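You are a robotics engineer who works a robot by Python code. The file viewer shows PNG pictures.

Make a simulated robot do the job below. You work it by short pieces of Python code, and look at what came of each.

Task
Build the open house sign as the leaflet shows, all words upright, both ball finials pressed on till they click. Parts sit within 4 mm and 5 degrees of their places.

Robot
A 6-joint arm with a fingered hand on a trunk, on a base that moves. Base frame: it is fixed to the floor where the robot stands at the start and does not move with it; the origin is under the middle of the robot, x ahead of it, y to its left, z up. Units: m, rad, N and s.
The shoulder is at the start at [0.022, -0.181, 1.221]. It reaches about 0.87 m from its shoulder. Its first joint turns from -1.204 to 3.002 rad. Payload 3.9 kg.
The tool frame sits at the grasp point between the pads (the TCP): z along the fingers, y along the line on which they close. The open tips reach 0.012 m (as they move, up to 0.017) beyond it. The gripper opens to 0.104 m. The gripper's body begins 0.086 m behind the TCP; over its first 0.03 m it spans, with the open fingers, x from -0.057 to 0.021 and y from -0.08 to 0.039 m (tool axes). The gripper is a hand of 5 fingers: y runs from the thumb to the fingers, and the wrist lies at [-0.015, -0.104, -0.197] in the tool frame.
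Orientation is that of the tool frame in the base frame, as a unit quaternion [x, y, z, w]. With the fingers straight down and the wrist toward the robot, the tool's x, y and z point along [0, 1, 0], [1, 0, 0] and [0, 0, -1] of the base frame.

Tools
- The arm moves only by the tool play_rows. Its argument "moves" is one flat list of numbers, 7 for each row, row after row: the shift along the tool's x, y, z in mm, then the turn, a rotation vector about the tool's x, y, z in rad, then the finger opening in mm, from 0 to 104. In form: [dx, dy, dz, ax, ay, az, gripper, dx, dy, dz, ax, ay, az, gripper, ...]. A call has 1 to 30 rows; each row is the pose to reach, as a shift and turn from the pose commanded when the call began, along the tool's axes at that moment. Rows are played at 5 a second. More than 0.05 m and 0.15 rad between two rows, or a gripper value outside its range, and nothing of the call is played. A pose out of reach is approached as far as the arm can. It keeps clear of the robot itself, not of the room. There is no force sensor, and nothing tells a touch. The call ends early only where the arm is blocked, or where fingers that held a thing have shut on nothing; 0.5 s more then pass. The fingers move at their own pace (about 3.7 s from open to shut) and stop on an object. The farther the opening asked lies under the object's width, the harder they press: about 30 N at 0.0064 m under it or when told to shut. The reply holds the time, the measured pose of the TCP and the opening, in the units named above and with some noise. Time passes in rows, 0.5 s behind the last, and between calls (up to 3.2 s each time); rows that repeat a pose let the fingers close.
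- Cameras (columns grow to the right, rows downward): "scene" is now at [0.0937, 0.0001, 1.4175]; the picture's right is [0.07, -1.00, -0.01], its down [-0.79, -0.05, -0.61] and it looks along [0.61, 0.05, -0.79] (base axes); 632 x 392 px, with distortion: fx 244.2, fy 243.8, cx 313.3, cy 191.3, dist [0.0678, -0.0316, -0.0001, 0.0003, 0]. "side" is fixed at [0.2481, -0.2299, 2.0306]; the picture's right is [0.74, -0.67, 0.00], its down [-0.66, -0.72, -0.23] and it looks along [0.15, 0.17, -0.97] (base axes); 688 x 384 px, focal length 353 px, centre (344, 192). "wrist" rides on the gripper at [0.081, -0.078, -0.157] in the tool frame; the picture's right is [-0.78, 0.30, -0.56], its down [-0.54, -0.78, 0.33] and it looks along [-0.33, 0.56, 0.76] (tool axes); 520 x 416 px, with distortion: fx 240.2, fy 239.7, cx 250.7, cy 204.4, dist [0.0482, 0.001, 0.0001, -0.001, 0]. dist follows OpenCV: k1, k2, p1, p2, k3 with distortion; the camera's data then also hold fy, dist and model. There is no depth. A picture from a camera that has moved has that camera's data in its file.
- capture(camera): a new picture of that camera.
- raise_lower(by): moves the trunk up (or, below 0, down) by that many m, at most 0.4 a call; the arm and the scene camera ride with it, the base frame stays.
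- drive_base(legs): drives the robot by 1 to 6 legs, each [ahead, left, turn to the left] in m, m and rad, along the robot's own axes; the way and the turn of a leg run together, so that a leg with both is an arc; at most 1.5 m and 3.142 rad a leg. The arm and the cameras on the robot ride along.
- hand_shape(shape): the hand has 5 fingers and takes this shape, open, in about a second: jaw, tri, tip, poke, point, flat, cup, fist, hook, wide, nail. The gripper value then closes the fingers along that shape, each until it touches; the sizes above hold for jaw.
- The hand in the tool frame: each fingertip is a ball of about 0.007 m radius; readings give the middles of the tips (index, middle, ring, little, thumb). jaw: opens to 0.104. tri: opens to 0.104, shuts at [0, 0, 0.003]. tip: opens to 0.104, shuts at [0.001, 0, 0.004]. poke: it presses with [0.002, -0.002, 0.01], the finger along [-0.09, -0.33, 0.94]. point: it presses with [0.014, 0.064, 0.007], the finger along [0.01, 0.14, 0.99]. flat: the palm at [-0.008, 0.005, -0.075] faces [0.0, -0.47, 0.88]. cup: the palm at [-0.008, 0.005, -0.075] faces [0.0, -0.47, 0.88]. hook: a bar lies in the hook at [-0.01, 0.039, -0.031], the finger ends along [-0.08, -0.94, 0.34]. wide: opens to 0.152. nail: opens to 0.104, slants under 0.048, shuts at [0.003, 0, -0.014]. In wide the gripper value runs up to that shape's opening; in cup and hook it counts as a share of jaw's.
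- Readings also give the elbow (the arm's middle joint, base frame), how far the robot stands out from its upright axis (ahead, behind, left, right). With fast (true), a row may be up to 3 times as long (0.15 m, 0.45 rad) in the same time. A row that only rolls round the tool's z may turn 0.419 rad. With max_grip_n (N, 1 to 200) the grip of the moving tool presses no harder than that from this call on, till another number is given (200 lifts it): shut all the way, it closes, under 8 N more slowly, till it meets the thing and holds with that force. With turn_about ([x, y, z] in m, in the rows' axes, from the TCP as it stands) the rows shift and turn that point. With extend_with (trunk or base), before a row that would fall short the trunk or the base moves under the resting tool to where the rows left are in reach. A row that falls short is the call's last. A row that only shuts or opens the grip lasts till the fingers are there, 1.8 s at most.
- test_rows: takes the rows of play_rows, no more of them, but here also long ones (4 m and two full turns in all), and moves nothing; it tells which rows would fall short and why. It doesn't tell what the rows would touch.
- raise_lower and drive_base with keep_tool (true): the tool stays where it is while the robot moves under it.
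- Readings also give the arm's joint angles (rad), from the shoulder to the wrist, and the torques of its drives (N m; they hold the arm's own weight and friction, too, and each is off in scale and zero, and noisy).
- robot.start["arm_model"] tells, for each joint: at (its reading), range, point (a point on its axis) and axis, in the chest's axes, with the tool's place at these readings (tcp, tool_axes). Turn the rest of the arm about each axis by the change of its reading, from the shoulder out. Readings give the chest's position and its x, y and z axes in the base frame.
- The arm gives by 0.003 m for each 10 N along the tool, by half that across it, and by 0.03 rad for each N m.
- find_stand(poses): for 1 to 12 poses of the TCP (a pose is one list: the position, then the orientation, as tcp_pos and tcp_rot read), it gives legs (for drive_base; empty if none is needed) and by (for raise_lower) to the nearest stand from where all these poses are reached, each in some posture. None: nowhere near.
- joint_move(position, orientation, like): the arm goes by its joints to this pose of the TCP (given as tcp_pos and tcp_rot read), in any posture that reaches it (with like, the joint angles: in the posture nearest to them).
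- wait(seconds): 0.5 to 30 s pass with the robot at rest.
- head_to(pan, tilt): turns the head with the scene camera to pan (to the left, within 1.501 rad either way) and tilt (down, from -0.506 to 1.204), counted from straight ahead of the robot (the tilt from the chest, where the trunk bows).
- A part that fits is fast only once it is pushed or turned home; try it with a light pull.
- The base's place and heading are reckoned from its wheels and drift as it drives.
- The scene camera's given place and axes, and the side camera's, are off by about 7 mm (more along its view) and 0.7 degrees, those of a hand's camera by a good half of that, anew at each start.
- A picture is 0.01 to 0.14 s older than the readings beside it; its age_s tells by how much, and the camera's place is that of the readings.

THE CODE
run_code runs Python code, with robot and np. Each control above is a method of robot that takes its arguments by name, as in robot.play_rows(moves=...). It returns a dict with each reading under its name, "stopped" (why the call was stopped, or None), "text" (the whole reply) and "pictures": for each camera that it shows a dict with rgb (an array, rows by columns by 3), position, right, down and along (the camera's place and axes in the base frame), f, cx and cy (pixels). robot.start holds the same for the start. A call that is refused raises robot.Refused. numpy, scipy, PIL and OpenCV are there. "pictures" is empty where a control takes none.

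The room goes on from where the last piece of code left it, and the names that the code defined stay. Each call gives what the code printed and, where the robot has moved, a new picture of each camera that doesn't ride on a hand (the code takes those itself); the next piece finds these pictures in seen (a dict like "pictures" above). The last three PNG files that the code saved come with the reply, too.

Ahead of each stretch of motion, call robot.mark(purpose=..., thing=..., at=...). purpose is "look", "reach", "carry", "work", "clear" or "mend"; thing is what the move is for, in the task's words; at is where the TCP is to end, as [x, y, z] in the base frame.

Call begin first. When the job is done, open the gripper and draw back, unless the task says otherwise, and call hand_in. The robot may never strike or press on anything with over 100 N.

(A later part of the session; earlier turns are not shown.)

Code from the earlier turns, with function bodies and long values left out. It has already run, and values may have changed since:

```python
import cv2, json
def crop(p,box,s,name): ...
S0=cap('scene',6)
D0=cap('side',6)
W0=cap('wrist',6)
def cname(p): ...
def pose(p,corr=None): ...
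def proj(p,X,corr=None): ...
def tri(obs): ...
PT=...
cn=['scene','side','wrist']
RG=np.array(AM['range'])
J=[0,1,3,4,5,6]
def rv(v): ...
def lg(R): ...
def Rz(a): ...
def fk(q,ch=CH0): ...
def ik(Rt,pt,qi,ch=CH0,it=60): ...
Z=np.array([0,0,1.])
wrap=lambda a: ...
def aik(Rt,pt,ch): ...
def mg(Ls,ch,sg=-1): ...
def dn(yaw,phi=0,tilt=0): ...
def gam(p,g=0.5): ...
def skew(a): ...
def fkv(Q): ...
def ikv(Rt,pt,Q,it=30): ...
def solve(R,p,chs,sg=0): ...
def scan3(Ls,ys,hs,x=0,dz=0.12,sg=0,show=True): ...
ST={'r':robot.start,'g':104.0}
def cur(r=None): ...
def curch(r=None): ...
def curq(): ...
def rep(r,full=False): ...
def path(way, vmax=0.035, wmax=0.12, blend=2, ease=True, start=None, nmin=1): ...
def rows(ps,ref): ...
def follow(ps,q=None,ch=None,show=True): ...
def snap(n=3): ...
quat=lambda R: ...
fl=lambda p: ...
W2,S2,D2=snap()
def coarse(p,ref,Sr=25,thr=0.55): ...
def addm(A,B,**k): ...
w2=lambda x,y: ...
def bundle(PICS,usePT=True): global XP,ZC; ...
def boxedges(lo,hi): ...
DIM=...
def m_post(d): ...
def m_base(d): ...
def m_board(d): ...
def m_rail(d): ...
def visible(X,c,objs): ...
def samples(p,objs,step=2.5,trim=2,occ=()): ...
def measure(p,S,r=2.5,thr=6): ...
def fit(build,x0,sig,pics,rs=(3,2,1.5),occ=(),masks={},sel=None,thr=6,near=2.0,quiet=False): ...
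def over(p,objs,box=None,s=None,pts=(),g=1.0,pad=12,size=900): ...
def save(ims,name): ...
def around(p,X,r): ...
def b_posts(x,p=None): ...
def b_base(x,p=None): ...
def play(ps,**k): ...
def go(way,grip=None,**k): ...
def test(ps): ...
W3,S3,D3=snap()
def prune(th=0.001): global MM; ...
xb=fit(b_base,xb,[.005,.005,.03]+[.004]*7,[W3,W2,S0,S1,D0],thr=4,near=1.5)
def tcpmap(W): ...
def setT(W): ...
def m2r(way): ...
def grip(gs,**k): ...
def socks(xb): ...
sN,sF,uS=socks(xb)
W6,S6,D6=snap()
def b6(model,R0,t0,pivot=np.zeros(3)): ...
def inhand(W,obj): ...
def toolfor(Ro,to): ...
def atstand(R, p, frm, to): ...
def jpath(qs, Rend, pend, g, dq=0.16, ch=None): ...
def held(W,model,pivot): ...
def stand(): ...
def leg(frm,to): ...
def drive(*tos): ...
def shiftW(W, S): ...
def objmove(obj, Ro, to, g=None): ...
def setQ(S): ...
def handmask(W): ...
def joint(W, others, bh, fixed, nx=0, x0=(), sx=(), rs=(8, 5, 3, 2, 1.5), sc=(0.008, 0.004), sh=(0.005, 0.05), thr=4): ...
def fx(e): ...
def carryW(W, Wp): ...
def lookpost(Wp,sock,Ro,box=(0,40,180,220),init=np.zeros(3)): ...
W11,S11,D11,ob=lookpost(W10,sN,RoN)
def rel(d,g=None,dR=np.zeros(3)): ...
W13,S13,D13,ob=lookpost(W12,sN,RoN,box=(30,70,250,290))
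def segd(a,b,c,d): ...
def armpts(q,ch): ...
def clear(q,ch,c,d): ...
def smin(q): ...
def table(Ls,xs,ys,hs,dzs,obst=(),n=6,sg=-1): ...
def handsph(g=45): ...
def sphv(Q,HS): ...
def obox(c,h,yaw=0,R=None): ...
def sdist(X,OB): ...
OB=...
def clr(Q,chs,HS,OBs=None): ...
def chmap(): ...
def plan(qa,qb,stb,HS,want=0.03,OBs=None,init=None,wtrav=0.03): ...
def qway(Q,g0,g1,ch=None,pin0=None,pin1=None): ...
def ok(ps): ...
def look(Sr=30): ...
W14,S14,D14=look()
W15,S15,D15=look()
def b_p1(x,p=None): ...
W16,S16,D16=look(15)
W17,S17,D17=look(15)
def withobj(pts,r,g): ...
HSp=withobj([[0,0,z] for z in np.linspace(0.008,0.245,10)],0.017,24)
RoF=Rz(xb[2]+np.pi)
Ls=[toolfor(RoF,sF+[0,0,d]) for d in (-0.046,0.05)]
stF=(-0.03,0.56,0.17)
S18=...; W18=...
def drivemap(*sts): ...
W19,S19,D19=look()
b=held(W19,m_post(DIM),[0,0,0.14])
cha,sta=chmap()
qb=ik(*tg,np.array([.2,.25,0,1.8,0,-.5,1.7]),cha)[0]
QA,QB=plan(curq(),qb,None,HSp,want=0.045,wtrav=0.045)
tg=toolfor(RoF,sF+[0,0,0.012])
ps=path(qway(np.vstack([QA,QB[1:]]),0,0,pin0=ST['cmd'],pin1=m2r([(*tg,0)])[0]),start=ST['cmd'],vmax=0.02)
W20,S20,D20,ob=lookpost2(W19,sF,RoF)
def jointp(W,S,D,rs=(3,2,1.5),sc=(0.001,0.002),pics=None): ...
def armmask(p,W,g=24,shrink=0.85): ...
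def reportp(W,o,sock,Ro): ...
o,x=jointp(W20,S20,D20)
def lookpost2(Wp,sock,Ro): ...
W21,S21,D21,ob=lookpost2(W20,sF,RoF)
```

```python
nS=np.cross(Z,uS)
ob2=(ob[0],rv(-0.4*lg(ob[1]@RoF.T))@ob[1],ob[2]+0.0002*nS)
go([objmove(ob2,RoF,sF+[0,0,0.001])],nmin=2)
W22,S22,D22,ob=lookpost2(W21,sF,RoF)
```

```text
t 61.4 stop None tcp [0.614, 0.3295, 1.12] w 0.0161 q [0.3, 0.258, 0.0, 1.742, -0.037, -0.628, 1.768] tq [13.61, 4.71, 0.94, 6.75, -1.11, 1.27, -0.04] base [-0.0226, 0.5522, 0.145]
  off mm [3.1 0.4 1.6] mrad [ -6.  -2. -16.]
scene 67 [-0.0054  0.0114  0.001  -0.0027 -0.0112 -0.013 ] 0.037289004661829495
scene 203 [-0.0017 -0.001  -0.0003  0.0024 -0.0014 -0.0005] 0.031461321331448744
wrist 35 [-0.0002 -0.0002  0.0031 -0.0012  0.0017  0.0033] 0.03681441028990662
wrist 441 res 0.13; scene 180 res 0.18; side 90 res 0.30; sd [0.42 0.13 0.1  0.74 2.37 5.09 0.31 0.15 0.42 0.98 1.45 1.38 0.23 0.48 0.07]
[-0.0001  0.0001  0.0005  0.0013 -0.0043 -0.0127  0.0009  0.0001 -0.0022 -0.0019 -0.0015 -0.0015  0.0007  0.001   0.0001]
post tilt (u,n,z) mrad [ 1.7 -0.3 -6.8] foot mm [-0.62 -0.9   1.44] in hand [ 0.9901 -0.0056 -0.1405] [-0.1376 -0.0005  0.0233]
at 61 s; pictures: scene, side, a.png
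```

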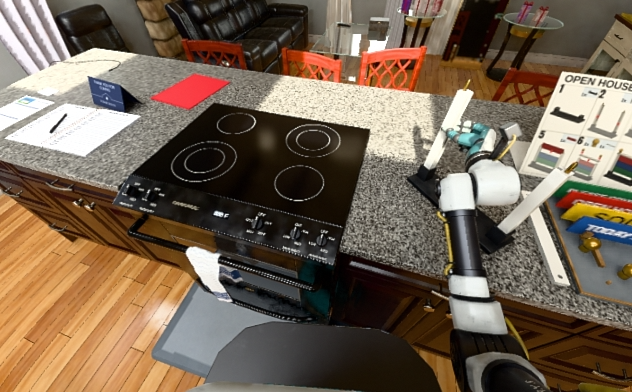

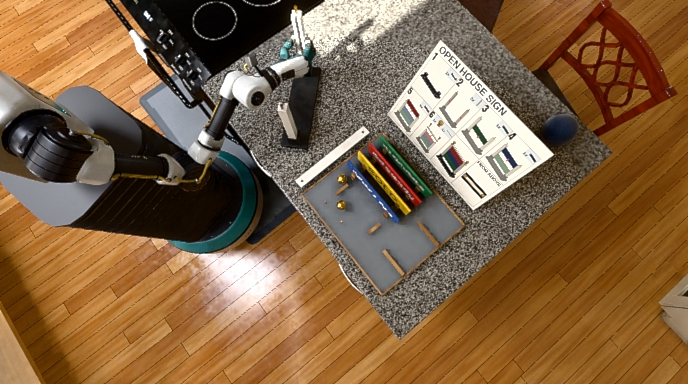

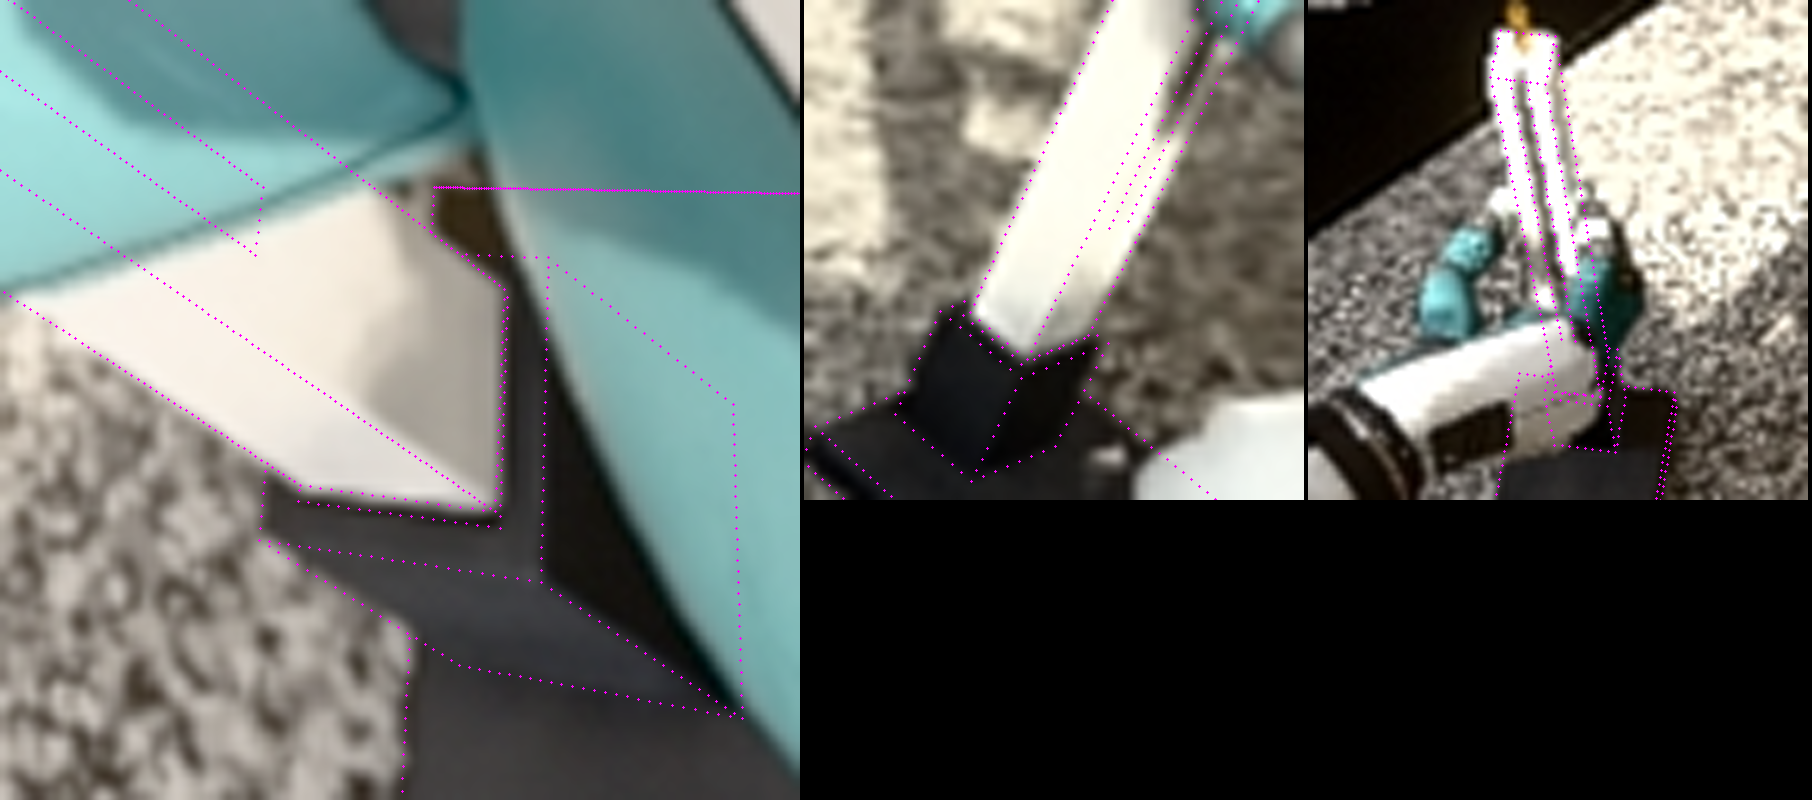

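```python
d=0.00055*uS+0.0006*nS
go([rel(d+[0,0,-0.0003]),rel(d+[0,0,-0.006])],vmax=0.0018,blend=0)
W23,S23,D23,ob=lookpost2(W22,sF,RoF)
```

```text
t 62.8 stop None tcp [0.614, 0.3301, 1.1122] w 0.0161 q [0.291, 0.253, 0.0, 1.731, -0.047, -0.609, 1.772] tq [14.0, 4.85, 0.96, 7.05, -0.97, 1.3, -0.05] base [-0.0226, 0.5522, 0.145]
  off mm [ 3.1  0.2 -0.2] mrad [ -8.  -1. -15.]
scene 61 [-0.005   0.0115  0.0012 -0.0032 -0.0113 -0.013 ] 0.030423783751302835
scene 193 [-0.0021 -0.0011 -0.0004  0.0029 -0.0013 -0.0006] 0.02966464460899232
wrist 38 [-0.0011  0.0004 -0.0007 -0.0017 -0.0026 -0.0009] 0.05928645091742624
wrist 532 res 0.13; scene 181 res 0.24; side 95 res 0.33; sd [0.6  0.16 0.1  0.82 3.01 5.3  0.31 0.15 0.39 1.01 1.41 1.1  0.25 0.46 0.07]
[ 0.0042  0.001   0.0005  0.0051 -0.0207 -0.0091  0.0005 -0.0002 -0.0016 -0.0015 -0.0031 -0.0006  0.0005  0.0011  0.0002]
post tilt (u,n,z) mrad [-1.2 -3.9 -7.5] foot mm [ 0.55 -0.38 -5.51] in hand [ 0.9899 -0.0061 -0.1419] [-0.1375 -0.0002  0.024 ]
at 63 s; pictures: scene, side, a.png
```

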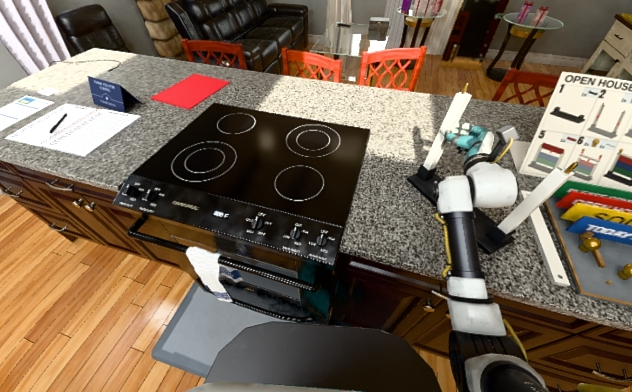

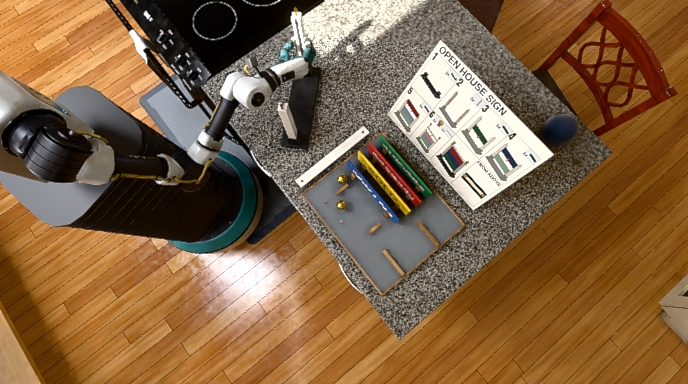

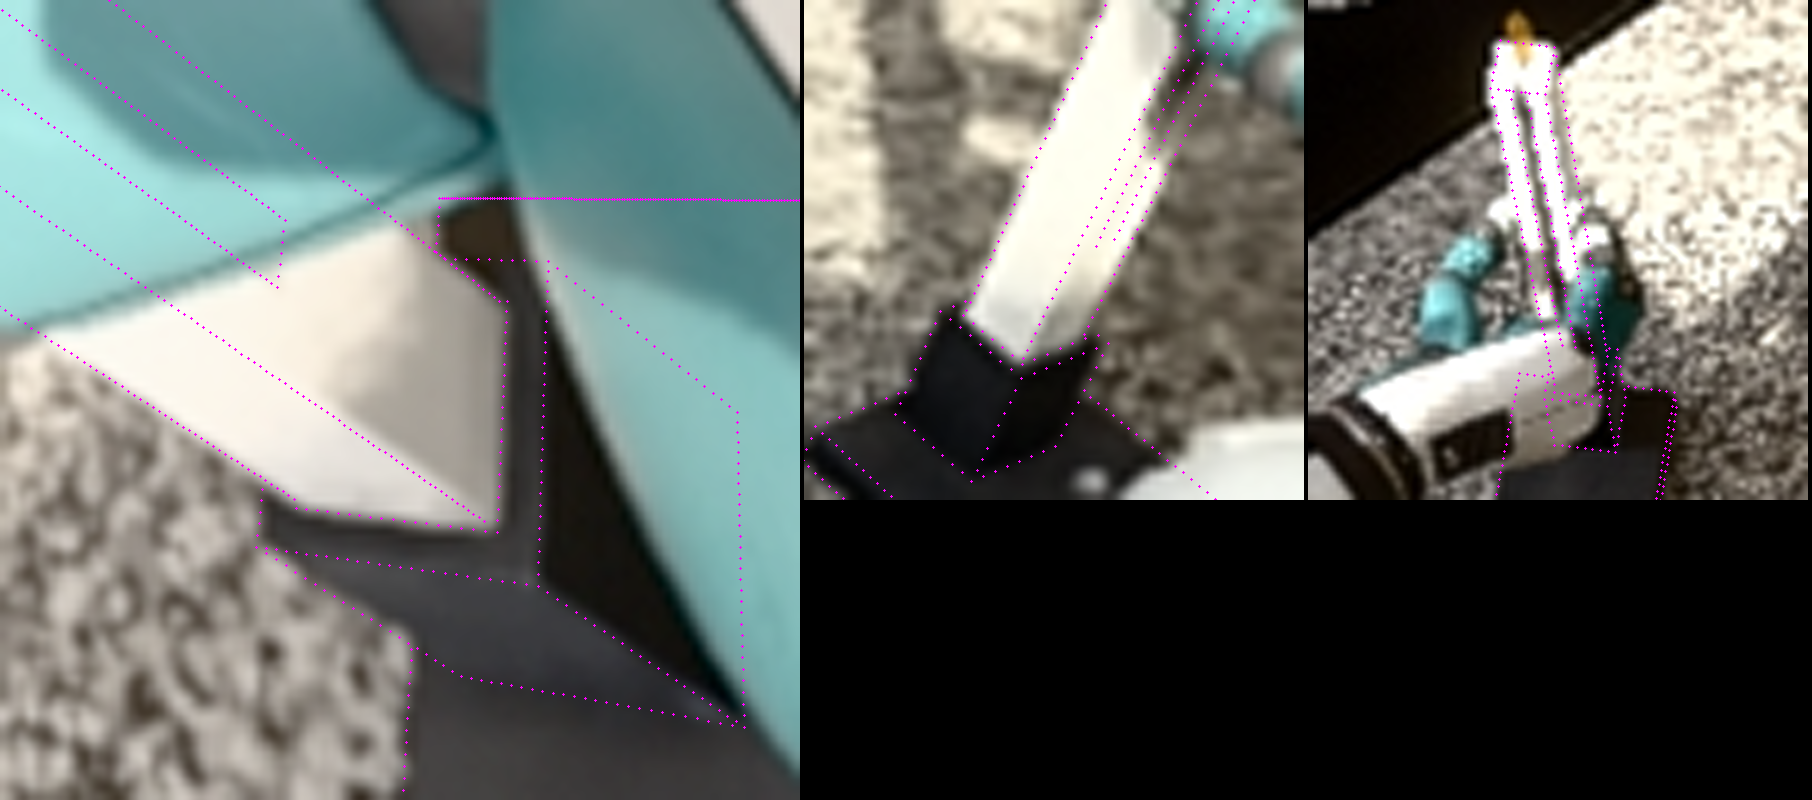

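```python
go([rel([0,0,-0.0425])],vmax=0.007)
W24,S24,D24,ob=lookpost2(W23,sF,RoF)
crop(W24,(0,0,520,416),2,'b.png')
```

```text
t 64.7 stop None tcp [0.6127, 0.3302, 1.0718] w 0.0161 q [0.251, 0.237, 0.0, 1.642, -0.08, -0.476, 1.798] tq [10.78, 4.11, 0.98, 4.78, -0.73, 0.27, -0.33] base [-0.0226, 0.5522, 0.145]
  off mm [1.8 0.3 1.9] mrad [ -1.  -4. -11.]
scene 61 [-0.0047  0.0113  0.0012 -0.0034 -0.0116 -0.0129] 0.03585340474576526
scene 205 [-0.0022 -0.0008 -0.0008  0.0032 -0.0008 -0.0009] 0.0328015772568051
wrist 39 [-0.0008  0.0009  0.0046 -0.0014  0.0032  0.001 ] 0.0318893743252886
wrist 521 res 0.18; scene 149 res 0.25; side 99 res 0.31; sd [0.88 0.26 0.86 1.37 4.7  5.22 0.36 0.17 0.55 1.22 1.55 1.02 0.33 0.43 0.07]
[ 0.0074  0.0003 -0.0002  0.0006 -0.0341 -0.0037  0.0008 -0.0002 -0.0018 -0.0026 -0.0048  0.      0.0004  0.0004  0.0002]
post tilt (u,n,z) mrad [ -9.5  -2.  -25.3] foot mm [  0.31  -0.33 -42.85] in hand [ 0.9908 -0.0123 -0.1346] [-0.1352 -0.0001  0.0223]
at 65 s; pictures: scene, side, a.png, b.png
```

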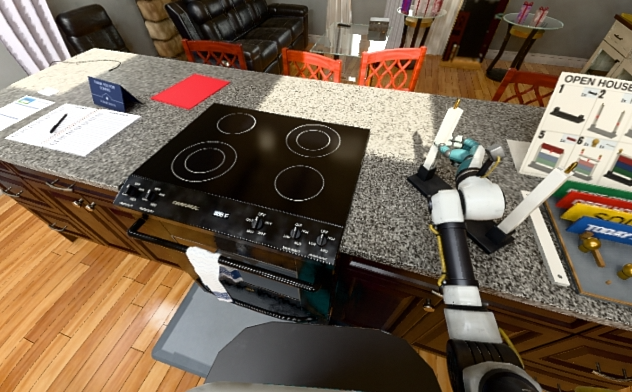

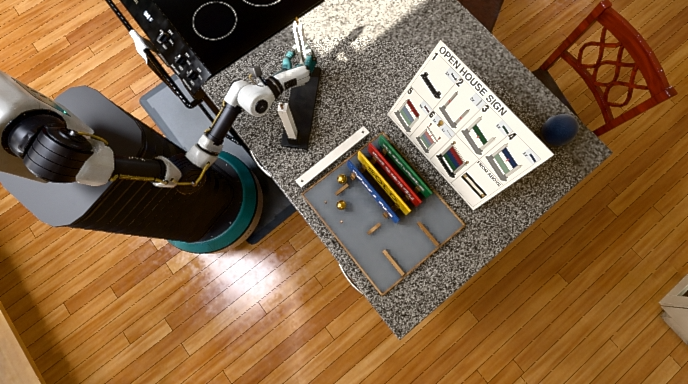

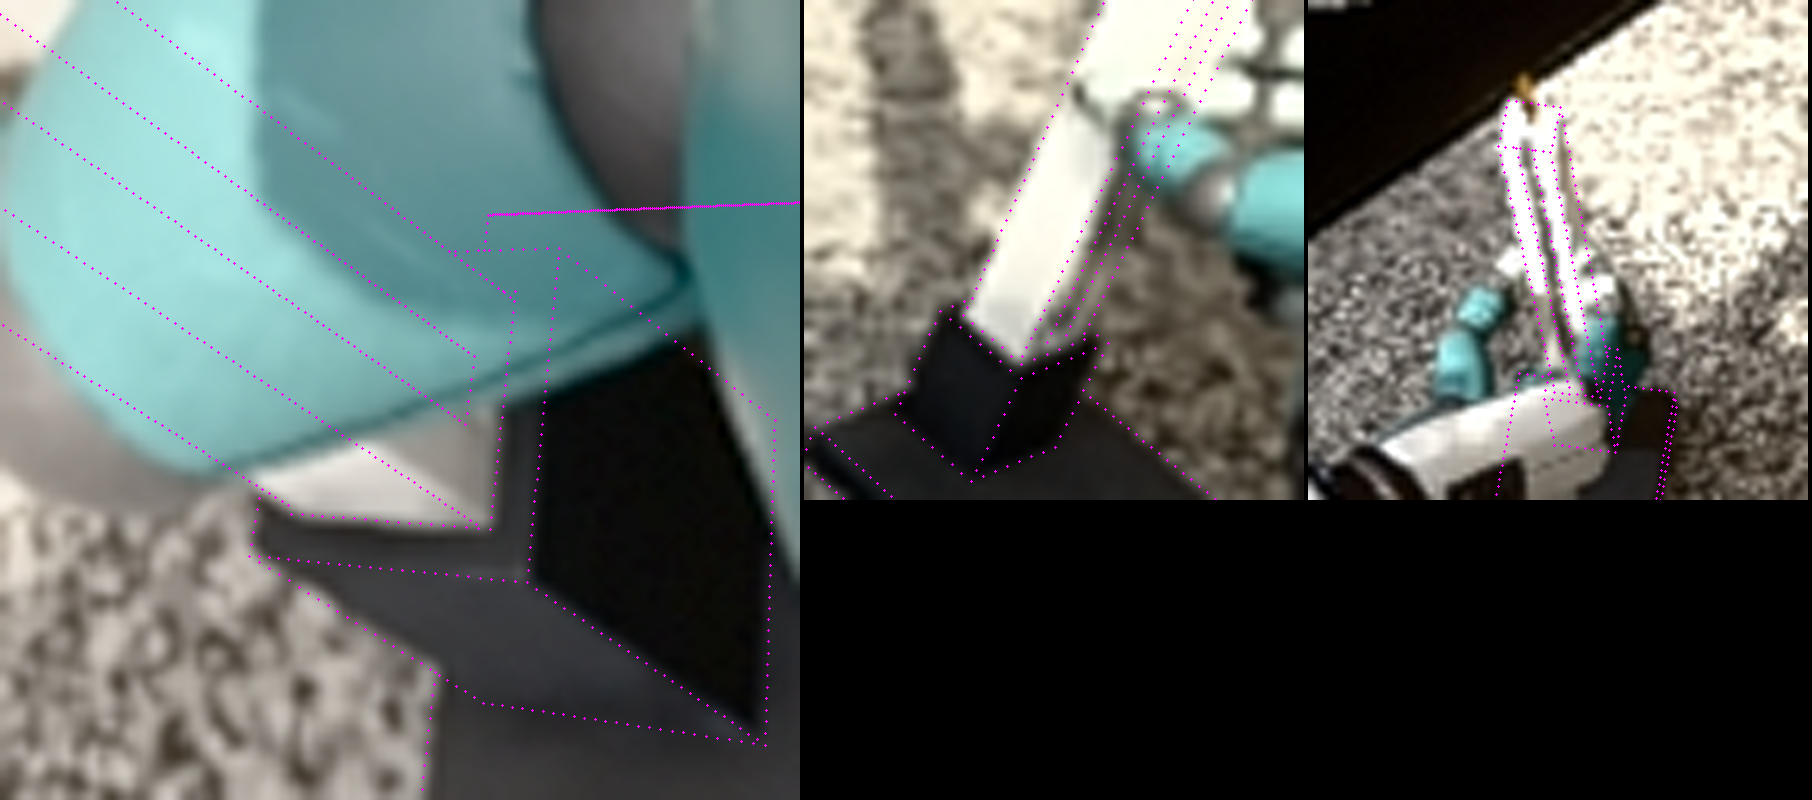

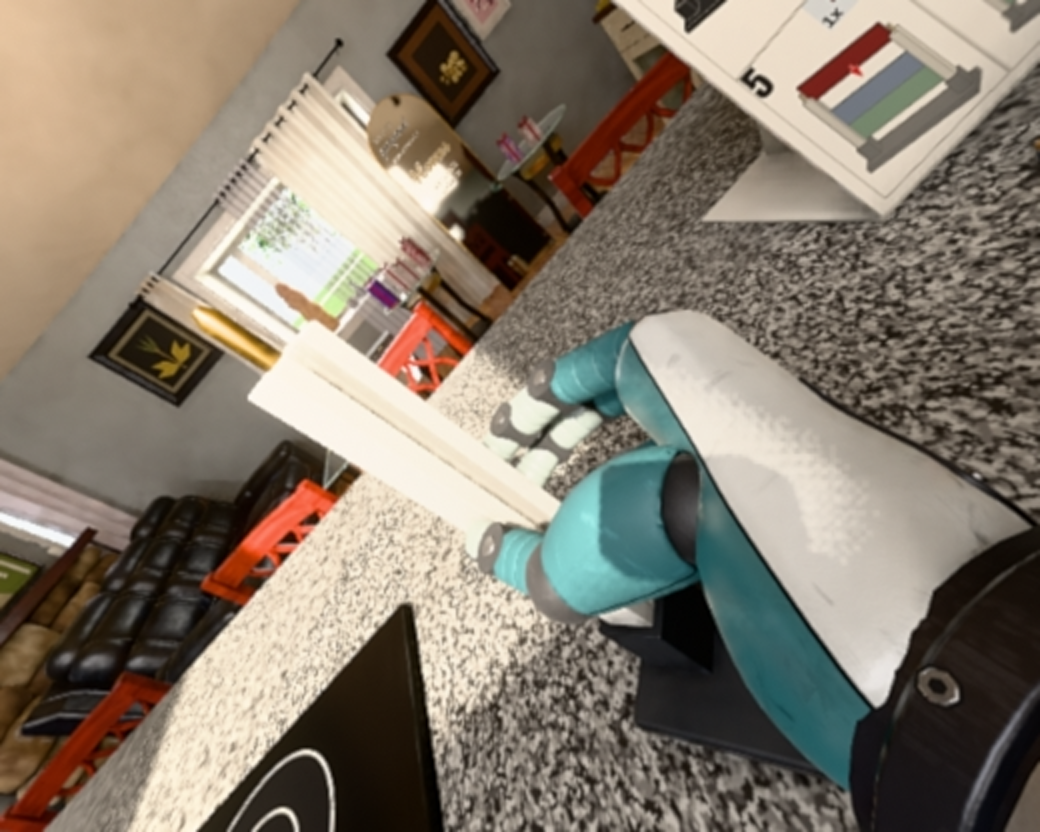

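```python
postF=ob
OB['postF']=obox(sF+[0,0,.107],[.012,.012,.108],xb[2])
Rbd=Rz(np.pi/2)
def b_boards(x,p=None):
    m=m_board(dict(BL=x[16],BT=x[17],BH=x[18]))
    return [(m,Rz(x[4*i+2])@Rbd@rv([x[4*i+3],0,0]),np.array([x[4*i],x[4*i+1],x[19]])) for i in range(4)]
x0=[]
for k in ('blue','yel','red','gr'):
    c=(tri(PT[k+'TL'])[0]+tri(PT[k+'TR'])[0])/2;x0+=[c[0]-0.002,c[1],-.069,0]
xB=fit(b_boards,x0+[.238,.006,.06,.993],[.003,.003,.01,.02]*4+[.003,.001,.003,.003],[W0,W2,W3,W6,W14,W15,W16,W17,S0,S18,D0],masks={id(w):handmask(w) for w in (W0,W2,W3,W6,W14,W15,W16,W17)},rs=(4,3,2,1.5));print(xB[:16].reshape(4,4),xB[16:])
save([over(p,b_boards(xB),size=620) for p in (W3,W15,W16)],'a.png')
def table2(Ls,xs,ys,hs,cz,HS,n=4,cxs=(-0.035,-0.075),OBs=None,sg=-1):
    sts=[(x,y,h) for x in xs for y in ys for h in hs];sc_=np.full(len(sts),9.);info={}
    for cx in cxs:
        chs=[(Rz(h),Rz(h)@[cx,-0.01,cz]+[x,y,0]) for x,y,h in sts];M,Q=solve(*Ls[0],chs,sg);Qs=Q.copy();mm=M.copy();sm=np.full(len(M),9.);cl=sm.copy()
        for R,p in Ls:
            Q,e=ikv(np.array([c[0].T@R for c in chs]),np.array([c[0].T@(np.array(p)-c[1]) for c in chs]),Q,8)
            m=np.minimum(np.minimum(Q-RG[:,0],RG[:,1]-Q)[:,J].min(1),np.minimum(Q[:,3]-.45,Q[:,1]+.15));m[e>1e-3]=-9;mm=np.minimum(mm,m)
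            _,pp,pts,axs=fkv(Q);sm=np.minimum(sm,np.linalg.svd(np.concatenate([np.cross(axs,pp[:,None]-pts),0.25*axs],2),compute_uv=False)[:,-1])
            cl=np.minimum(cl,clr(Q,chs,HS,OBs or {k:OB[k] for k in ('postN','postF','leaf')}).min(1))
        sc_=np.minimum(sc_,np.minimum(np.minimum(mm,sm*6),cl*20));info[cx]=(mm,sm,cl,Qs)
    for i in np.argsort(-sc_)[:n]:
        print('  %.2f'%sc_[i],np.round(sts[i],2),*['m%.2f s%.3f c%.3f|'%(v[0][i],v[1][i],v[2][i]) for v in info.values()],info[cxs[0]][3][i].round(2))
C=(sN+sF)/2;yawS=xb[2];HS0=handsph(20)
xs=[0,-0.06,-0.12];ys=np.arange(0.1,0.76,0.05);hs=np.arange(-0.3,1.0,0.1)
for cz in (1.291,1.347):
  for sgn,ph in ((-1,0.3),(-1,0.45),(1,-0.4),(1,-0.6)):
    print(cz,sgn,ph,'place');table2([(dn(yawS+sgn*np.pi/2,ph),[C[0],C[1],z]) for z in (1.24,1.13,1.025)],[-0.02,-0.08,-0.14],ys,hs,cz,HS0,n=3)
    print('   pick');table2([(dn(-0.069,ph),[x,-0.11,z]) for x,z in ((0.61,1.05),(0.61,0.975),(0.48,0.975),(0.48,1.05))],xs,ys,hs,cz,HS0,n=3)
```

```text
wrist 507 res 0.24; wrist 359 res 0.23; wrist 348 res 0.14; wrist 331 res 0.25; wrist 348 res 0.23; wrist 938 res 0.12; wrist 357 res 0.19; wrist 125 res 0.23; scene 66 res 0.24; scene 58 res 0.25; side 146 res 0.32; sd [0.04 0.12 0.44 0.91 0.03 0.12 0.45 0.86 0.04 0.13 0.6  1.96 0.05 0.21 0.71 2.74 0.23 0.03 0.1  0.04]
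[[ 0.4808 -0.1014 -0.0708 -0.0033]
 [ 0.5236 -0.1044 -0.0702 -0.0028]
 [ 0.5664 -0.1074 -0.0706  0.0011]
 [ 0.6093 -0.1105 -0.0706 -0.0033]] [0.2387 0.0061 0.059  0.9926]
1.291 -1 0.3 place
  0.31 [-0.14  0.75  0.2 ] m0.31 s0.071 c0.022| m0.45 s0.061 c0.022| [ 1.15  0.67  0.    1.17  0.15 -1.7   0.72]
  0.30 [-0.14  0.65  0.  ] m0.30 s0.095 c0.022| m0.32 s0.068 c0.022| [ 1.24  0.19  0.    1.13 -0.16 -1.71  0.75]
  0.29 [-0.08  0.75 -0.1 ] m0.29 s0.093 c0.022| m0.41 s0.069 c0.022| [ 1.22  0.3   0.    1.18  0.01 -1.72  0.64]
   pick
  0.39 [-0.06  0.15  0.1 ] m0.39 s0.079 c0.074| m0.39 s0.071 c0.074| [ 0.83  0.31  0.    1.32  0.44 -1.47  0.23]
  0.39 [0.  0.2 0. ] m0.43 s0.065 c0.074| m0.40 s0.084 c0.074| [ 0.74  0.34  0.    1.48  0.53 -1.55  0.21]
  0.37 [-0.06  0.1   0.2 ] m0.38 s0.067 c0.074| m0.37 s0.085 c0.074| [ 0.73  0.35  0.    1.48  0.42 -1.51  0.36]
1.291 -1 0.45 place
  0.17 [-0.02  0.6   0.2 ] m0.27 s0.038 c0.009| m0.18 s0.068 c0.009| [ 0.03  1.97  0.    2.22  1.14 -1.13  2.1 ]
  0.17 [-0.08  0.6   0.3 ] m0.43 s0.037 c0.009| m0.23 s0.067 c0.009| [-0.01  1.94  0.    2.06  1.14 -1.13  2.04]
  0.17 [-0.08  0.65 -0.1 ] m0.19 s0.118 c0.009| m0.28 s0.109 c0.009| [ 1.08  0.15  0.    1.49 -0.03 -1.81  0.81]
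   pick
  0.38 [0.   0.15 0.  ] m0.39 s0.070 c0.074| m0.38 s0.087 c0.074| [ 0.7   0.29  0.    1.54  0.61 -1.53  0.32]
  0.38 [-0.06  0.1   0.2 ] m0.42 s0.063 c0.074| m0.49 s0.084 c0.074| [ 0.69  0.43  0.    1.49  0.61 -1.44  0.43]
  0.38 [0.  0.2 0. ] m0.46 s0.063 c0.074| m0.48 s0.081 c0.074| [ 0.72  0.41  0.    1.46  0.72 -1.49  0.27]
1.291 1 -0.4 place
  0.10 [-0.02  0.15  0.9 ] m0.28 s0.031 c0.015| m0.10 s0.060 c0.015| [ 0.77  1.07  0.    2.02  1.72 -1.72 -0.77]
  0.07 [-0.08  0.2   0.9 ] m0.32 s0.012 c0.021| m0.11 s0.053 c0.019| [ 0.73  1.23  0.    1.81  1.82 -1.69 -1.  ]
  0.07 [-0.02  0.2   0.8 ] m0.24 s0.037 c0.016| m0.07 s0.063 c0.017| [ 0.79  1.04  0.    2.    1.77 -1.77 -0.83]
   pick
  0.38 [0.   0.35 0.  ] m0.38 s0.072 c0.074| m0.42 s0.078 c0.074| [ 0.8   0.33  0.    1.28 -0.03 -1.4  -0.23]
  0.34 [-0.06  0.3   0.2 ] m0.39 s0.057 c0.074| m0.40 s0.071 c0.074| [ 0.78  0.46  0.    1.24 -0.02 -1.4  -0.09]
  0.31 [0.  0.3 0.1] m0.31 s0.053 c0.074| m0.32 s0.077 c0.074| [ 0.68  0.38  0.    1.47 -0.04 -1.51 -0.12]
1.291 1 -0.6 place
  0.17 [-0.08  0.35  0.6 ] m0.35 s0.034 c0.010| m0.17 s0.061 c0.010| [ 0.74  1.18  0.    1.77  1.91 -1.66 -1.35]
  0.16 [-0.14  0.25  0.8 ] m0.34 s0.038 c0.008| m0.18 s0.061 c0.008| [ 0.79  1.14  0.    1.64  1.73 -1.67 -1.32]
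  0.14 [-0.02  0.35  0.5 ] m0.38 s0.037 c0.007| m0.18 s0.064 c0.007| [ 0.73  1.12  0.    1.97  1.93 -1.63 -1.22]
   pick
  0.36 [0.   0.35 0.  ] m0.39 s0.087 c0.072| m0.36 s0.079 c0.072| [ 0.77  0.26  0.    1.27 -0.26 -1.33 -0.28]
  0.36 [-0.06  0.3   0.2 ] m0.36 s0.076 c0.072| m0.37 s0.070 c0.072| [ 0.76  0.39  0.    1.22 -0.26 -1.35 -0.14]
  0.34 [0.   0.35 0.1 ] m0.40 s0.057 c0.072| m0.43 s0.082 c0.072| [ 0.67  0.41  0.    1.39 -0.17 -1.39 -0.21]
1.347 -1 0.3 place
  0.38 [-0.14  0.75  0.2 ] m0.38 s0.073 c0.022| m0.47 s0.068 c0.022| [ 0.97  0.71  0.    1.26  0.23 -1.63  0.81]
  0.35 [-0.08  0.75 -0.1 ] m0.35 s0.099 c0.022| m0.41 s0.076 c0.022| [ 1.08  0.32  0.    1.25  0.04 -1.66  0.67]
  0.35 [-0.14  0.7   0.1 ] m0.35 s0.092 c0.022| m0.43 s0.075 c0.022| [ 1.05  0.44  0.    1.25  0.03 -1.66  0.78]
   pick
  0.41 [-0.06  0.1   0.2 ] m0.46 s0.078 c0.074| m0.41 s0.084 c0.074| [ 0.65  0.33  0.    1.43  0.41 -1.38  0.33]
  0.41 [0.  0.2 0. ] m0.45 s0.076 c0.074| m0.41 s0.080 c0.074| [ 0.66  0.32  0.    1.43  0.53 -1.43  0.17]
  0.40 [-0.06  0.15  0.2 ] m0.51 s0.067 c0.074| m0.51 s0.074 c0.074| [ 0.64  0.45  0.    1.39  0.54 -1.35  0.3 ]
1.347 -1 0.45 place
  0.17 [-0.14  0.55  0.1 ] m0.27 s0.121 c0.009| m0.27 s0.114 c0.009| [ 0.95  0.16  0.    1.52 -0.16 -1.74  0.96]
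  0.17 [-0.14  0.6   0.2 ] m0.24 s0.096 c0.009| m0.35 s0.105 c0.009| [ 0.86  0.46  0.    1.61  0.09 -1.76  1.04]
  0.17 [-0.08  0.6   0.  ] m0.18 s0.110 c0.009| m0.29 s0.121 c0.009| [ 0.88  0.18  0.    1.68 -0.07 -1.82  0.9 ]
   pick
  0.46 [-0.06  0.1   0.2 ] m0.48 s0.077 c0.074| m0.47 s0.076 c0.074| [ 0.61  0.41  0.    1.43  0.6  -1.31  0.39]
  0.41 [0.  0.2 0. ] m0.51 s0.076 c0.074| m0.46 s0.068 c0.074| [ 0.65  0.39  0.    1.4   0.72 -1.38  0.21]
  0.38 [-0.06  0.15  0.2 ] m0.53 s0.064 c0.074| m0.49 s0.064 c0.074| [ 0.61  0.52  0.    1.37  0.73 -1.28  0.33]
1.347 1 -0.4 place
  0.22 [-0.02  0.2   0.8 ] m0.43 s0.038 c0.018| m0.22 s0.065 c0.019| [ 0.56  1.15  0.    2.06  1.77 -1.55 -0.92]
  0.20 [-0.08  0.25  0.8 ] m0.45 s0.033 c0.025| m0.20 s0.061 c0.021| [ 0.55  1.26  0.    1.83  1.87 -1.56 -1.16]
  0.19 [-0.02  0.15  0.9 ] m0.41 s0.032 c0.016| m0.26 s0.062 c0.017| [ 0.52  1.2   0.    2.07  1.73 -1.48 -0.85]
   pick
  0.40 [0.  0.3 0.1] m0.46 s0.066 c0.074| m0.44 s0.088 c0.074| [ 0.59  0.37  0.    1.42 -0.05 -1.38 -0.08]
  0.35 [0.   0.25 0.1 ] m0.36 s0.079 c0.074| m0.35 s0.097 c0.074| [ 0.6   0.25  0.    1.46 -0.17 -1.42 -0.07]
  0.34 [-0.06  0.2   0.2 ] m0.37 s0.096 c0.074| m0.34 s0.073 c0.074| [ 0.7   0.24  0.    1.26 -0.24 -1.36  0.01]
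1.347 1 -0.6 place
  0.23 [-0.14  0.3   0.7 ] m0.39 s0.055 c0.013| m0.23 s0.067 c0.012| [ 0.68  1.1   0.    1.62  1.75 -1.62 -1.46]
  0.22 [-0.08  0.35  0.6 ] m0.57 s0.037 c0.012| m0.32 s0.063 c0.013| [ 0.49  1.3   0.    1.82  1.98 -1.44 -1.47]
  0.21 [-0.14  0.35  0.7 ] m0.50 s0.036 c0.017| m0.27 s0.056 c0.013| [ 0.53  1.32  0.    1.58  1.96 -1.51 -1.59]
   pick
  0.43 [0.   0.35 0.1 ] m0.50 s0.072 c0.072| m0.46 s0.079 c0.072| [ 0.59  0.39  0.    1.33 -0.19 -1.27 -0.15]
  0.40 [-0.06  0.25  0.3 ] m0.40 s0.076 c0.072| m0.44 s0.077 c0.072| [ 0.58  0.41  0.    1.3  -0.28 -1.34  0.01]
  0.37 [0.  0.3 0.1] m0.40 s0.085 c0.072| m0.37 s0.086 c0.072| [ 0.58  0.28  0.    1.38 -0.31 -1.32 -0.14]
at 65 s; pictures: a.png
```

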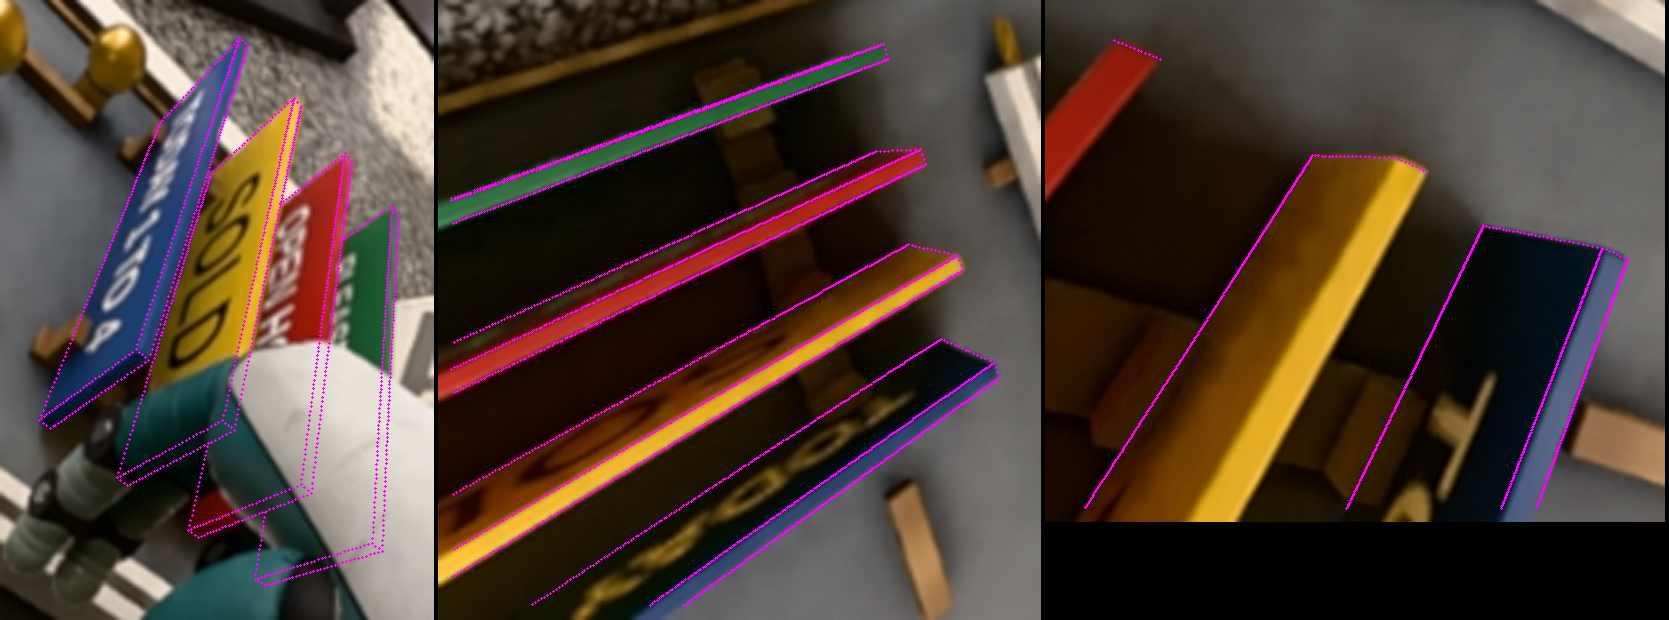

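```python
ims=[]
for W,S in ((W13,S13),(W11,S11),(W13,D13)):
    R,t=tcpmap(W)
    pts=[t+R@np.array([-0.027,y,z]) for y in (0,) for z in (-0.01,-0.02,-0.03,-0.04)]+[t+R@np.array([-0.025,-0.004,-0.0655])]
    ims.append(over(S,[],around(S,pts[2],26),pts=pts,size=600))
save(ims,'a.png')
for ph in (0.1,0.2):
    print(ph);table2([(dn(yawS-np.pi/2,ph),[C[0],C[1],z]) for z in (1.245,1.13,1.03)],[-0.08,-0.14,-0.2],ys,hs,1.347,HS0,n=5)
```

```text
0.1
  0.27 [-0.2   0.65  0.4 ] m0.27 s0.072 c0.042| m0.33 s0.058 c0.042| [ 1.08  0.65  0.    1.1  -0.08 -1.73  0.77]
  0.27 [-0.14  0.75  0.2 ] m0.33 s0.073 c0.042| m0.27 s0.053 c0.042| [ 1.12  0.59  0.    1.07 -0.04 -1.67  0.63]
  0.27 [-0.14  0.65  0.1 ] m0.27 s0.094 c0.042| m0.33 s0.067 c0.042| [ 1.15  0.26  0.    1.13 -0.26 -1.74  0.68]
  0.26 [-0.08  0.7  -0.1 ] m0.26 s0.102 c0.042| m0.27 s0.076 c0.042| [ 1.14  0.14  0.    1.18 -0.26 -1.75  0.58]
  0.26 [-0.08  0.75  0.  ] m0.26 s0.093 c0.042| m0.41 s0.075 c0.042| [ 1.1   0.38  0.    1.21 -0.1  -1.75  0.58]
0.2
  0.34 [-0.14  0.75  0.2 ] m0.34 s0.074 c0.031| m0.39 s0.062 c0.031| [ 1.06  0.64  0.    1.17  0.09 -1.66  0.71]
  0.33 [-0.08  0.75 -0.1 ] m0.33 s0.095 c0.031| m0.35 s0.068 c0.031| [ 1.14  0.27  0.    1.17 -0.07 -1.67  0.6 ]
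  0.33 [-0.14  0.7   0.1 ] m0.33 s0.089 c0.031| m0.34 s0.066 c0.031| [ 1.12  0.4   0.    1.15 -0.08 -1.68  0.71]
  0.30 [-0.2  0.6  0.3] m0.30 s0.087 c0.031| m0.33 s0.065 c0.031| [ 1.11  0.44  0.    1.14 -0.16 -1.71  0.84]
  0.28 [-0.2   0.65  0.4 ] m0.28 s0.072 c0.031| m0.42 s0.065 c0.031| [ 1.    0.7   0.    1.21  0.05 -1.72  0.86]
at 65 s; pictures: a.png
```

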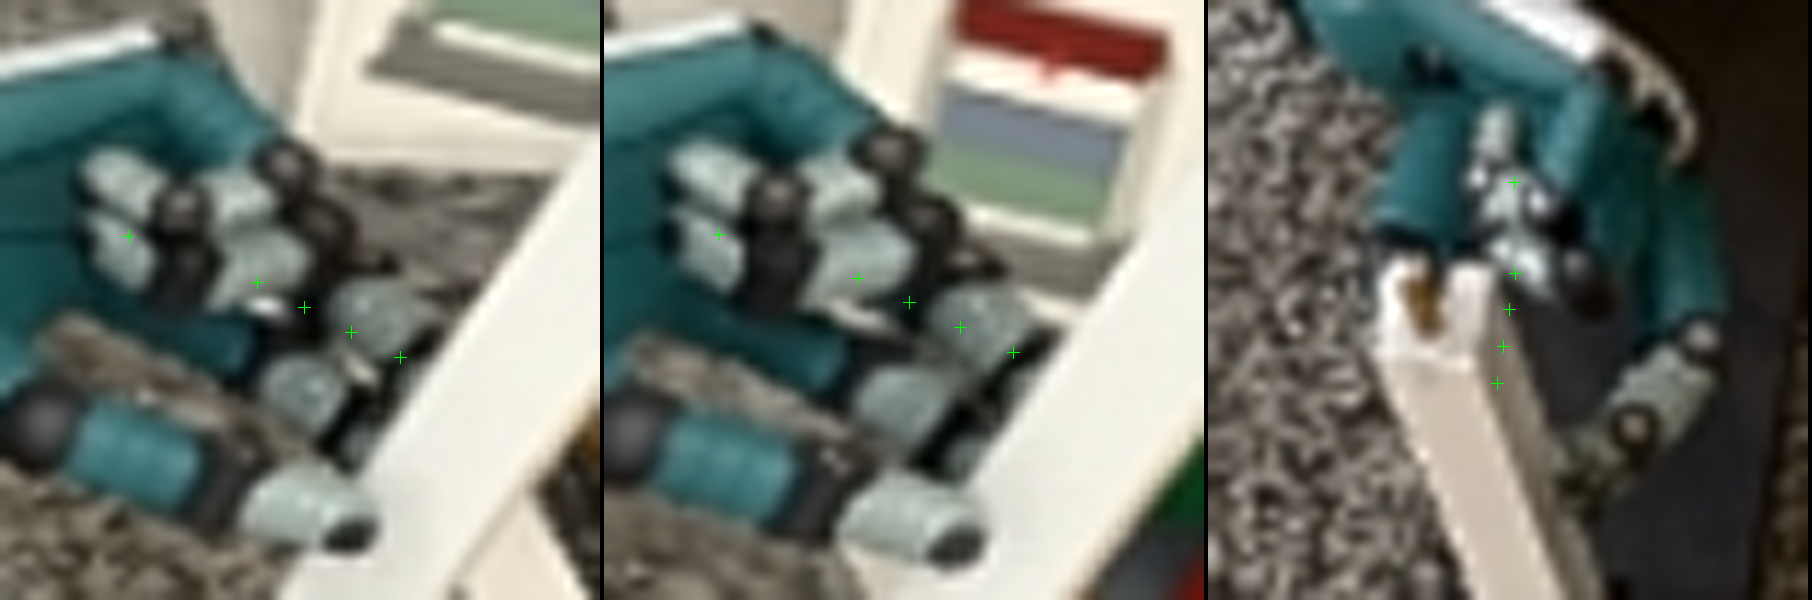

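```python
DIM.update(BL=.2385,BT=.006,BH=.0595)
robot.mark(purpose='clear',thing='second post',at=fl(cur()[1]+[0,0,0.058]))
grip([44])
pre=cur();r=rep(robot.raise_lower(by=0.058));print(r['chest position'],r['trunk travel left (down, up)'],cur()[1]-pre[1]);ST['cmd']=cur()
W25,S25,D25=look(20);carryW(W25,W23)
cha,sta=chmap();PH=0.2
def boardgrasp(i):
    _,R,t=b_boards(xB)[i];return dn(xB[4*i+2],PH),t-[0,0,0.010]
Rg,pgb=boardgrasp(3)
table2([(Rg,pgb+[0,0,d]) for d in (0.08,0)],[0,-0.03,-0.06],ys,hs,1.347,HS0,n=8)
table2([(Rg,pgb+[0,0,d]) for d in (0.08,0)],[-0.01],[0.25,0.3],[0,0.1,0.2],1.347,HS0,n=8)
```

```text
t 66.3 stop None tcp [0.6126, 0.3308, 1.0701] w 0.0446 q [0.25, 0.237, 0.0, 1.641, -0.08, -0.476, 1.796] tq [13.53, 4.51, 0.98, 6.99, -1.02, 1.03, -0.13] base [-0.0226, 0.5522, 0.145]
  off mm [1.7 0.9 0.2] mrad [ -5.   0. -12.]
[[0.0091, 0.029, 0.0039], [-0.0078, 0.0284, 0.0033], [-0.0245, -0.0076, -0.0569], [-0.0367, -0.0079, -0.0624], [0.0003, -0.0295, 0.0031]]
t 67.6 stop None tcp [0.6125, 0.3305, 1.1272] w 0.0446 q [0.255, 0.232, 0.0, 1.613, -0.077, -0.463, 1.789] tq [13.95, 4.67, 0.98, 7.17, -0.93, 0.95, -0.18] base [-0.0226, 0.5522, 0.145]
[-0.0993, 0.5405, 1.35] [-0.449, 0.009] [-0.0001 -0.0003  0.0571]
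scene 68 [-0.0055  0.0113  0.0015 -0.0025 -0.0117 -0.013 ] 0.03830734249795853
scene 201 [-0.0016 -0.0008 -0.0005  0.0022 -0.0009 -0.0005] 0.031860888448832725
  0.54 [-0.06  0.15  0.3 ] m0.61 s0.096 c0.079| m0.61 s0.091 c0.079| [ 0.53  0.59  0.    1.52  0.53 -1.39  0.4 ]
  0.54 [0.  0.2 0.2] m0.60 s0.089 c0.079| m0.60 s0.099 c0.079| [ 0.43  0.66  0.    1.68  0.64 -1.41  0.4 ]
  0.53 [-0.03  0.2   0.2 ] m0.60 s0.097 c0.079| m0.60 s0.089 c0.079| [ 0.55  0.58  0.    1.52  0.58 -1.4   0.31]
  0.53 [-0.06  0.1   0.4 ] m0.61 s0.089 c0.079| m0.62 s0.099 c0.079| [ 0.42  0.66  0.    1.65  0.52 -1.4   0.57]
  0.53 [-0.03  0.15  0.3 ] m0.60 s0.089 c0.079| m0.61 s0.100 c0.079| [ 0.41  0.66  0.    1.68  0.58 -1.4   0.49]
  0.52 [-0.03  0.1   0.3 ] m0.52 s0.099 c0.079| m0.53 s0.110 c0.079| [ 0.47  0.5   0.    1.7   0.42 -1.48  0.48]
  0.52 [0.   0.15 0.2 ] m0.52 s0.098 c0.079| m0.53 s0.110 c0.079| [ 0.46  0.5   0.    1.72  0.49 -1.49  0.41]
  0.51 [-0.06  0.1   0.3 ] m0.56 s0.107 c0.079| m0.51 s0.100 c0.079| [ 0.57  0.46  0.    1.55  0.39 -1.45  0.41]
  0.50 [-0.01  0.25  0.2 ] m0.67 s0.083 c0.079| m0.66 s0.084 c0.079| [ 0.45  0.75  0.    1.55  0.75 -1.33  0.32]
  0.47 [-0.01  0.25  0.1 ] m0.60 s0.096 c0.079| m0.58 s0.078 c0.079| [ 0.62  0.54  0.    1.44  0.61 -1.41  0.18]
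  0.41 [-0.01  0.3   0.2 ] m0.74 s0.073 c0.079| m0.62 s0.069 c0.079| [ 0.46  0.85  0.    1.43  0.87 -1.27  0.23]
  0.38 [-0.01  0.25  0.  ] m0.49 s0.093 c0.079| m0.43 s0.064 c0.079| [ 0.74  0.37  0.    1.32  0.5  -1.42  0.07]
  0.35 [-0.01  0.3   0.1 ] m0.65 s0.081 c0.079| m0.44 s0.059 c0.079| [ 0.65  0.63  0.    1.32  0.71 -1.36  0.09]
  0.19 [-0.01  0.3   0.  ] m0.58 s0.075 c0.079| m0.19 s0.036 c0.079| [ 0.79  0.46  0.    1.19  0.59 -1.38 -0.01]
at 68 s; pictures: scene, side
```

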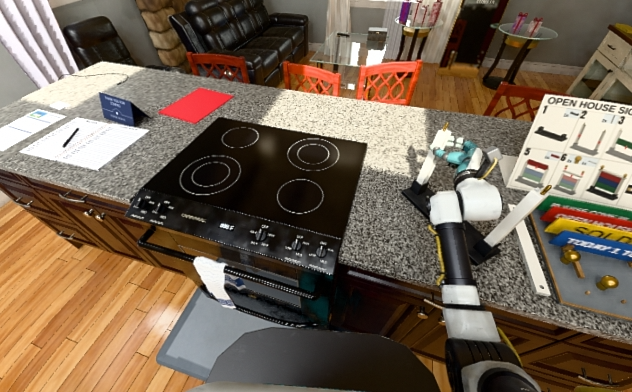

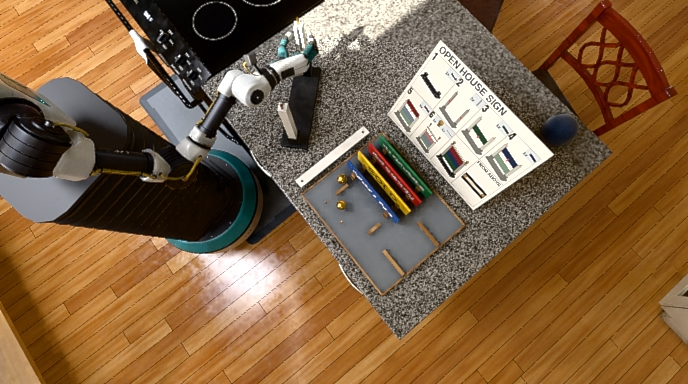

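```python
stB=(-0.02,0.24,0.16);chB=atstand(*cha,sta,stB)
wret=rel(-0.03*uS+[0,0,0.04],44);qa,e=ik(*wret[:2],curq(),curch())
qb=ik(Rg,pgb+[0,0,0.06],np.array([.55,.6,0,1.5,.6,-1.4,.3]),chB)[0];print(qa,qb)
QA,QB=plan(qa,qb,stB,handsph(44),want=0.045,wtrav=0.06,init=np.array([0.8,0.45,0,1.7,0.2,-1.3,1.0]))
print(np.array([np.r_[fk(q,cha)[1],q] for q in QA]).round(3))
ps=path([wret]+qway(QA,44,24,pin0=wret),start=ST['cmd'],vmax=0.028);ok(ps)
```

```text
[ 0.2036  0.3435  0.      1.7778 -0.0104 -0.5792  1.8421] [ 0.6946  0.5212  0.      1.1625  0.5636 -1.279   0.0926]
clear [0.017 0.021 0.028 0.034 0.041 0.045 0.047 0.05  0.052 0.054 0.057 0.061 0.065 0.065 0.059 0.06  0.058 0.066 0.076 0.087 0.102 0.122 0.144 0.168
 0.168 0.168 0.167 0.155 0.143 0.13  0.118 0.106 0.094 0.082 0.07  0.059 0.047 0.036] marg 0.56 smin 0.082 travel q [ 0.46  0.59  0.    1.85  0.37 -1.29  0.88] tcp [0.57  0.268 1.195] [ 0.579 -0.056  1.195]
cost 3.017591240110973
[[ 0.587  0.333  1.168  0.204  0.344  0.     1.778 -0.01  -0.579  1.842]
 [ 0.582  0.33   1.182  0.221  0.351  0.     1.833 -0.034 -0.684  1.75 ]
 [ 0.577  0.326  1.195  0.239  0.361  0.     1.883 -0.05  -0.784  1.658]
 [ 0.572  0.321  1.205  0.258  0.374  0.     1.923 -0.054 -0.875  1.569]
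 [ 0.568  0.315  1.21   0.278  0.391  0.     1.947 -0.038 -0.95   1.483]
 [ 0.568  0.31   1.211  0.3    0.415  0.     1.952  0.001 -1.008  1.402]
 [ 0.57   0.304  1.209  0.323  0.443  0.     1.942  0.057 -1.052  1.324]
 [ 0.573  0.299  1.205  0.346  0.473  0.     1.925  0.121 -1.088  1.248]
 [ 0.575  0.293  1.201  0.369  0.501  0.     1.905  0.184 -1.122  1.174]
 [ 0.576  0.287  1.199  0.392  0.527  0.     1.888  0.239 -1.16   1.1  ]
 [ 0.575  0.281  1.197  0.414  0.549  0.     1.875  0.286 -1.2    1.026]
 [ 0.573  0.274  1.195  0.435  0.57   0.     1.863  0.329 -1.243  0.952]
 [ 0.57   0.268  1.195  0.456  0.589  0.     1.853  0.368 -1.286  0.879]]
12 every row is in reach
at 68 s; pictures: scene, side
```

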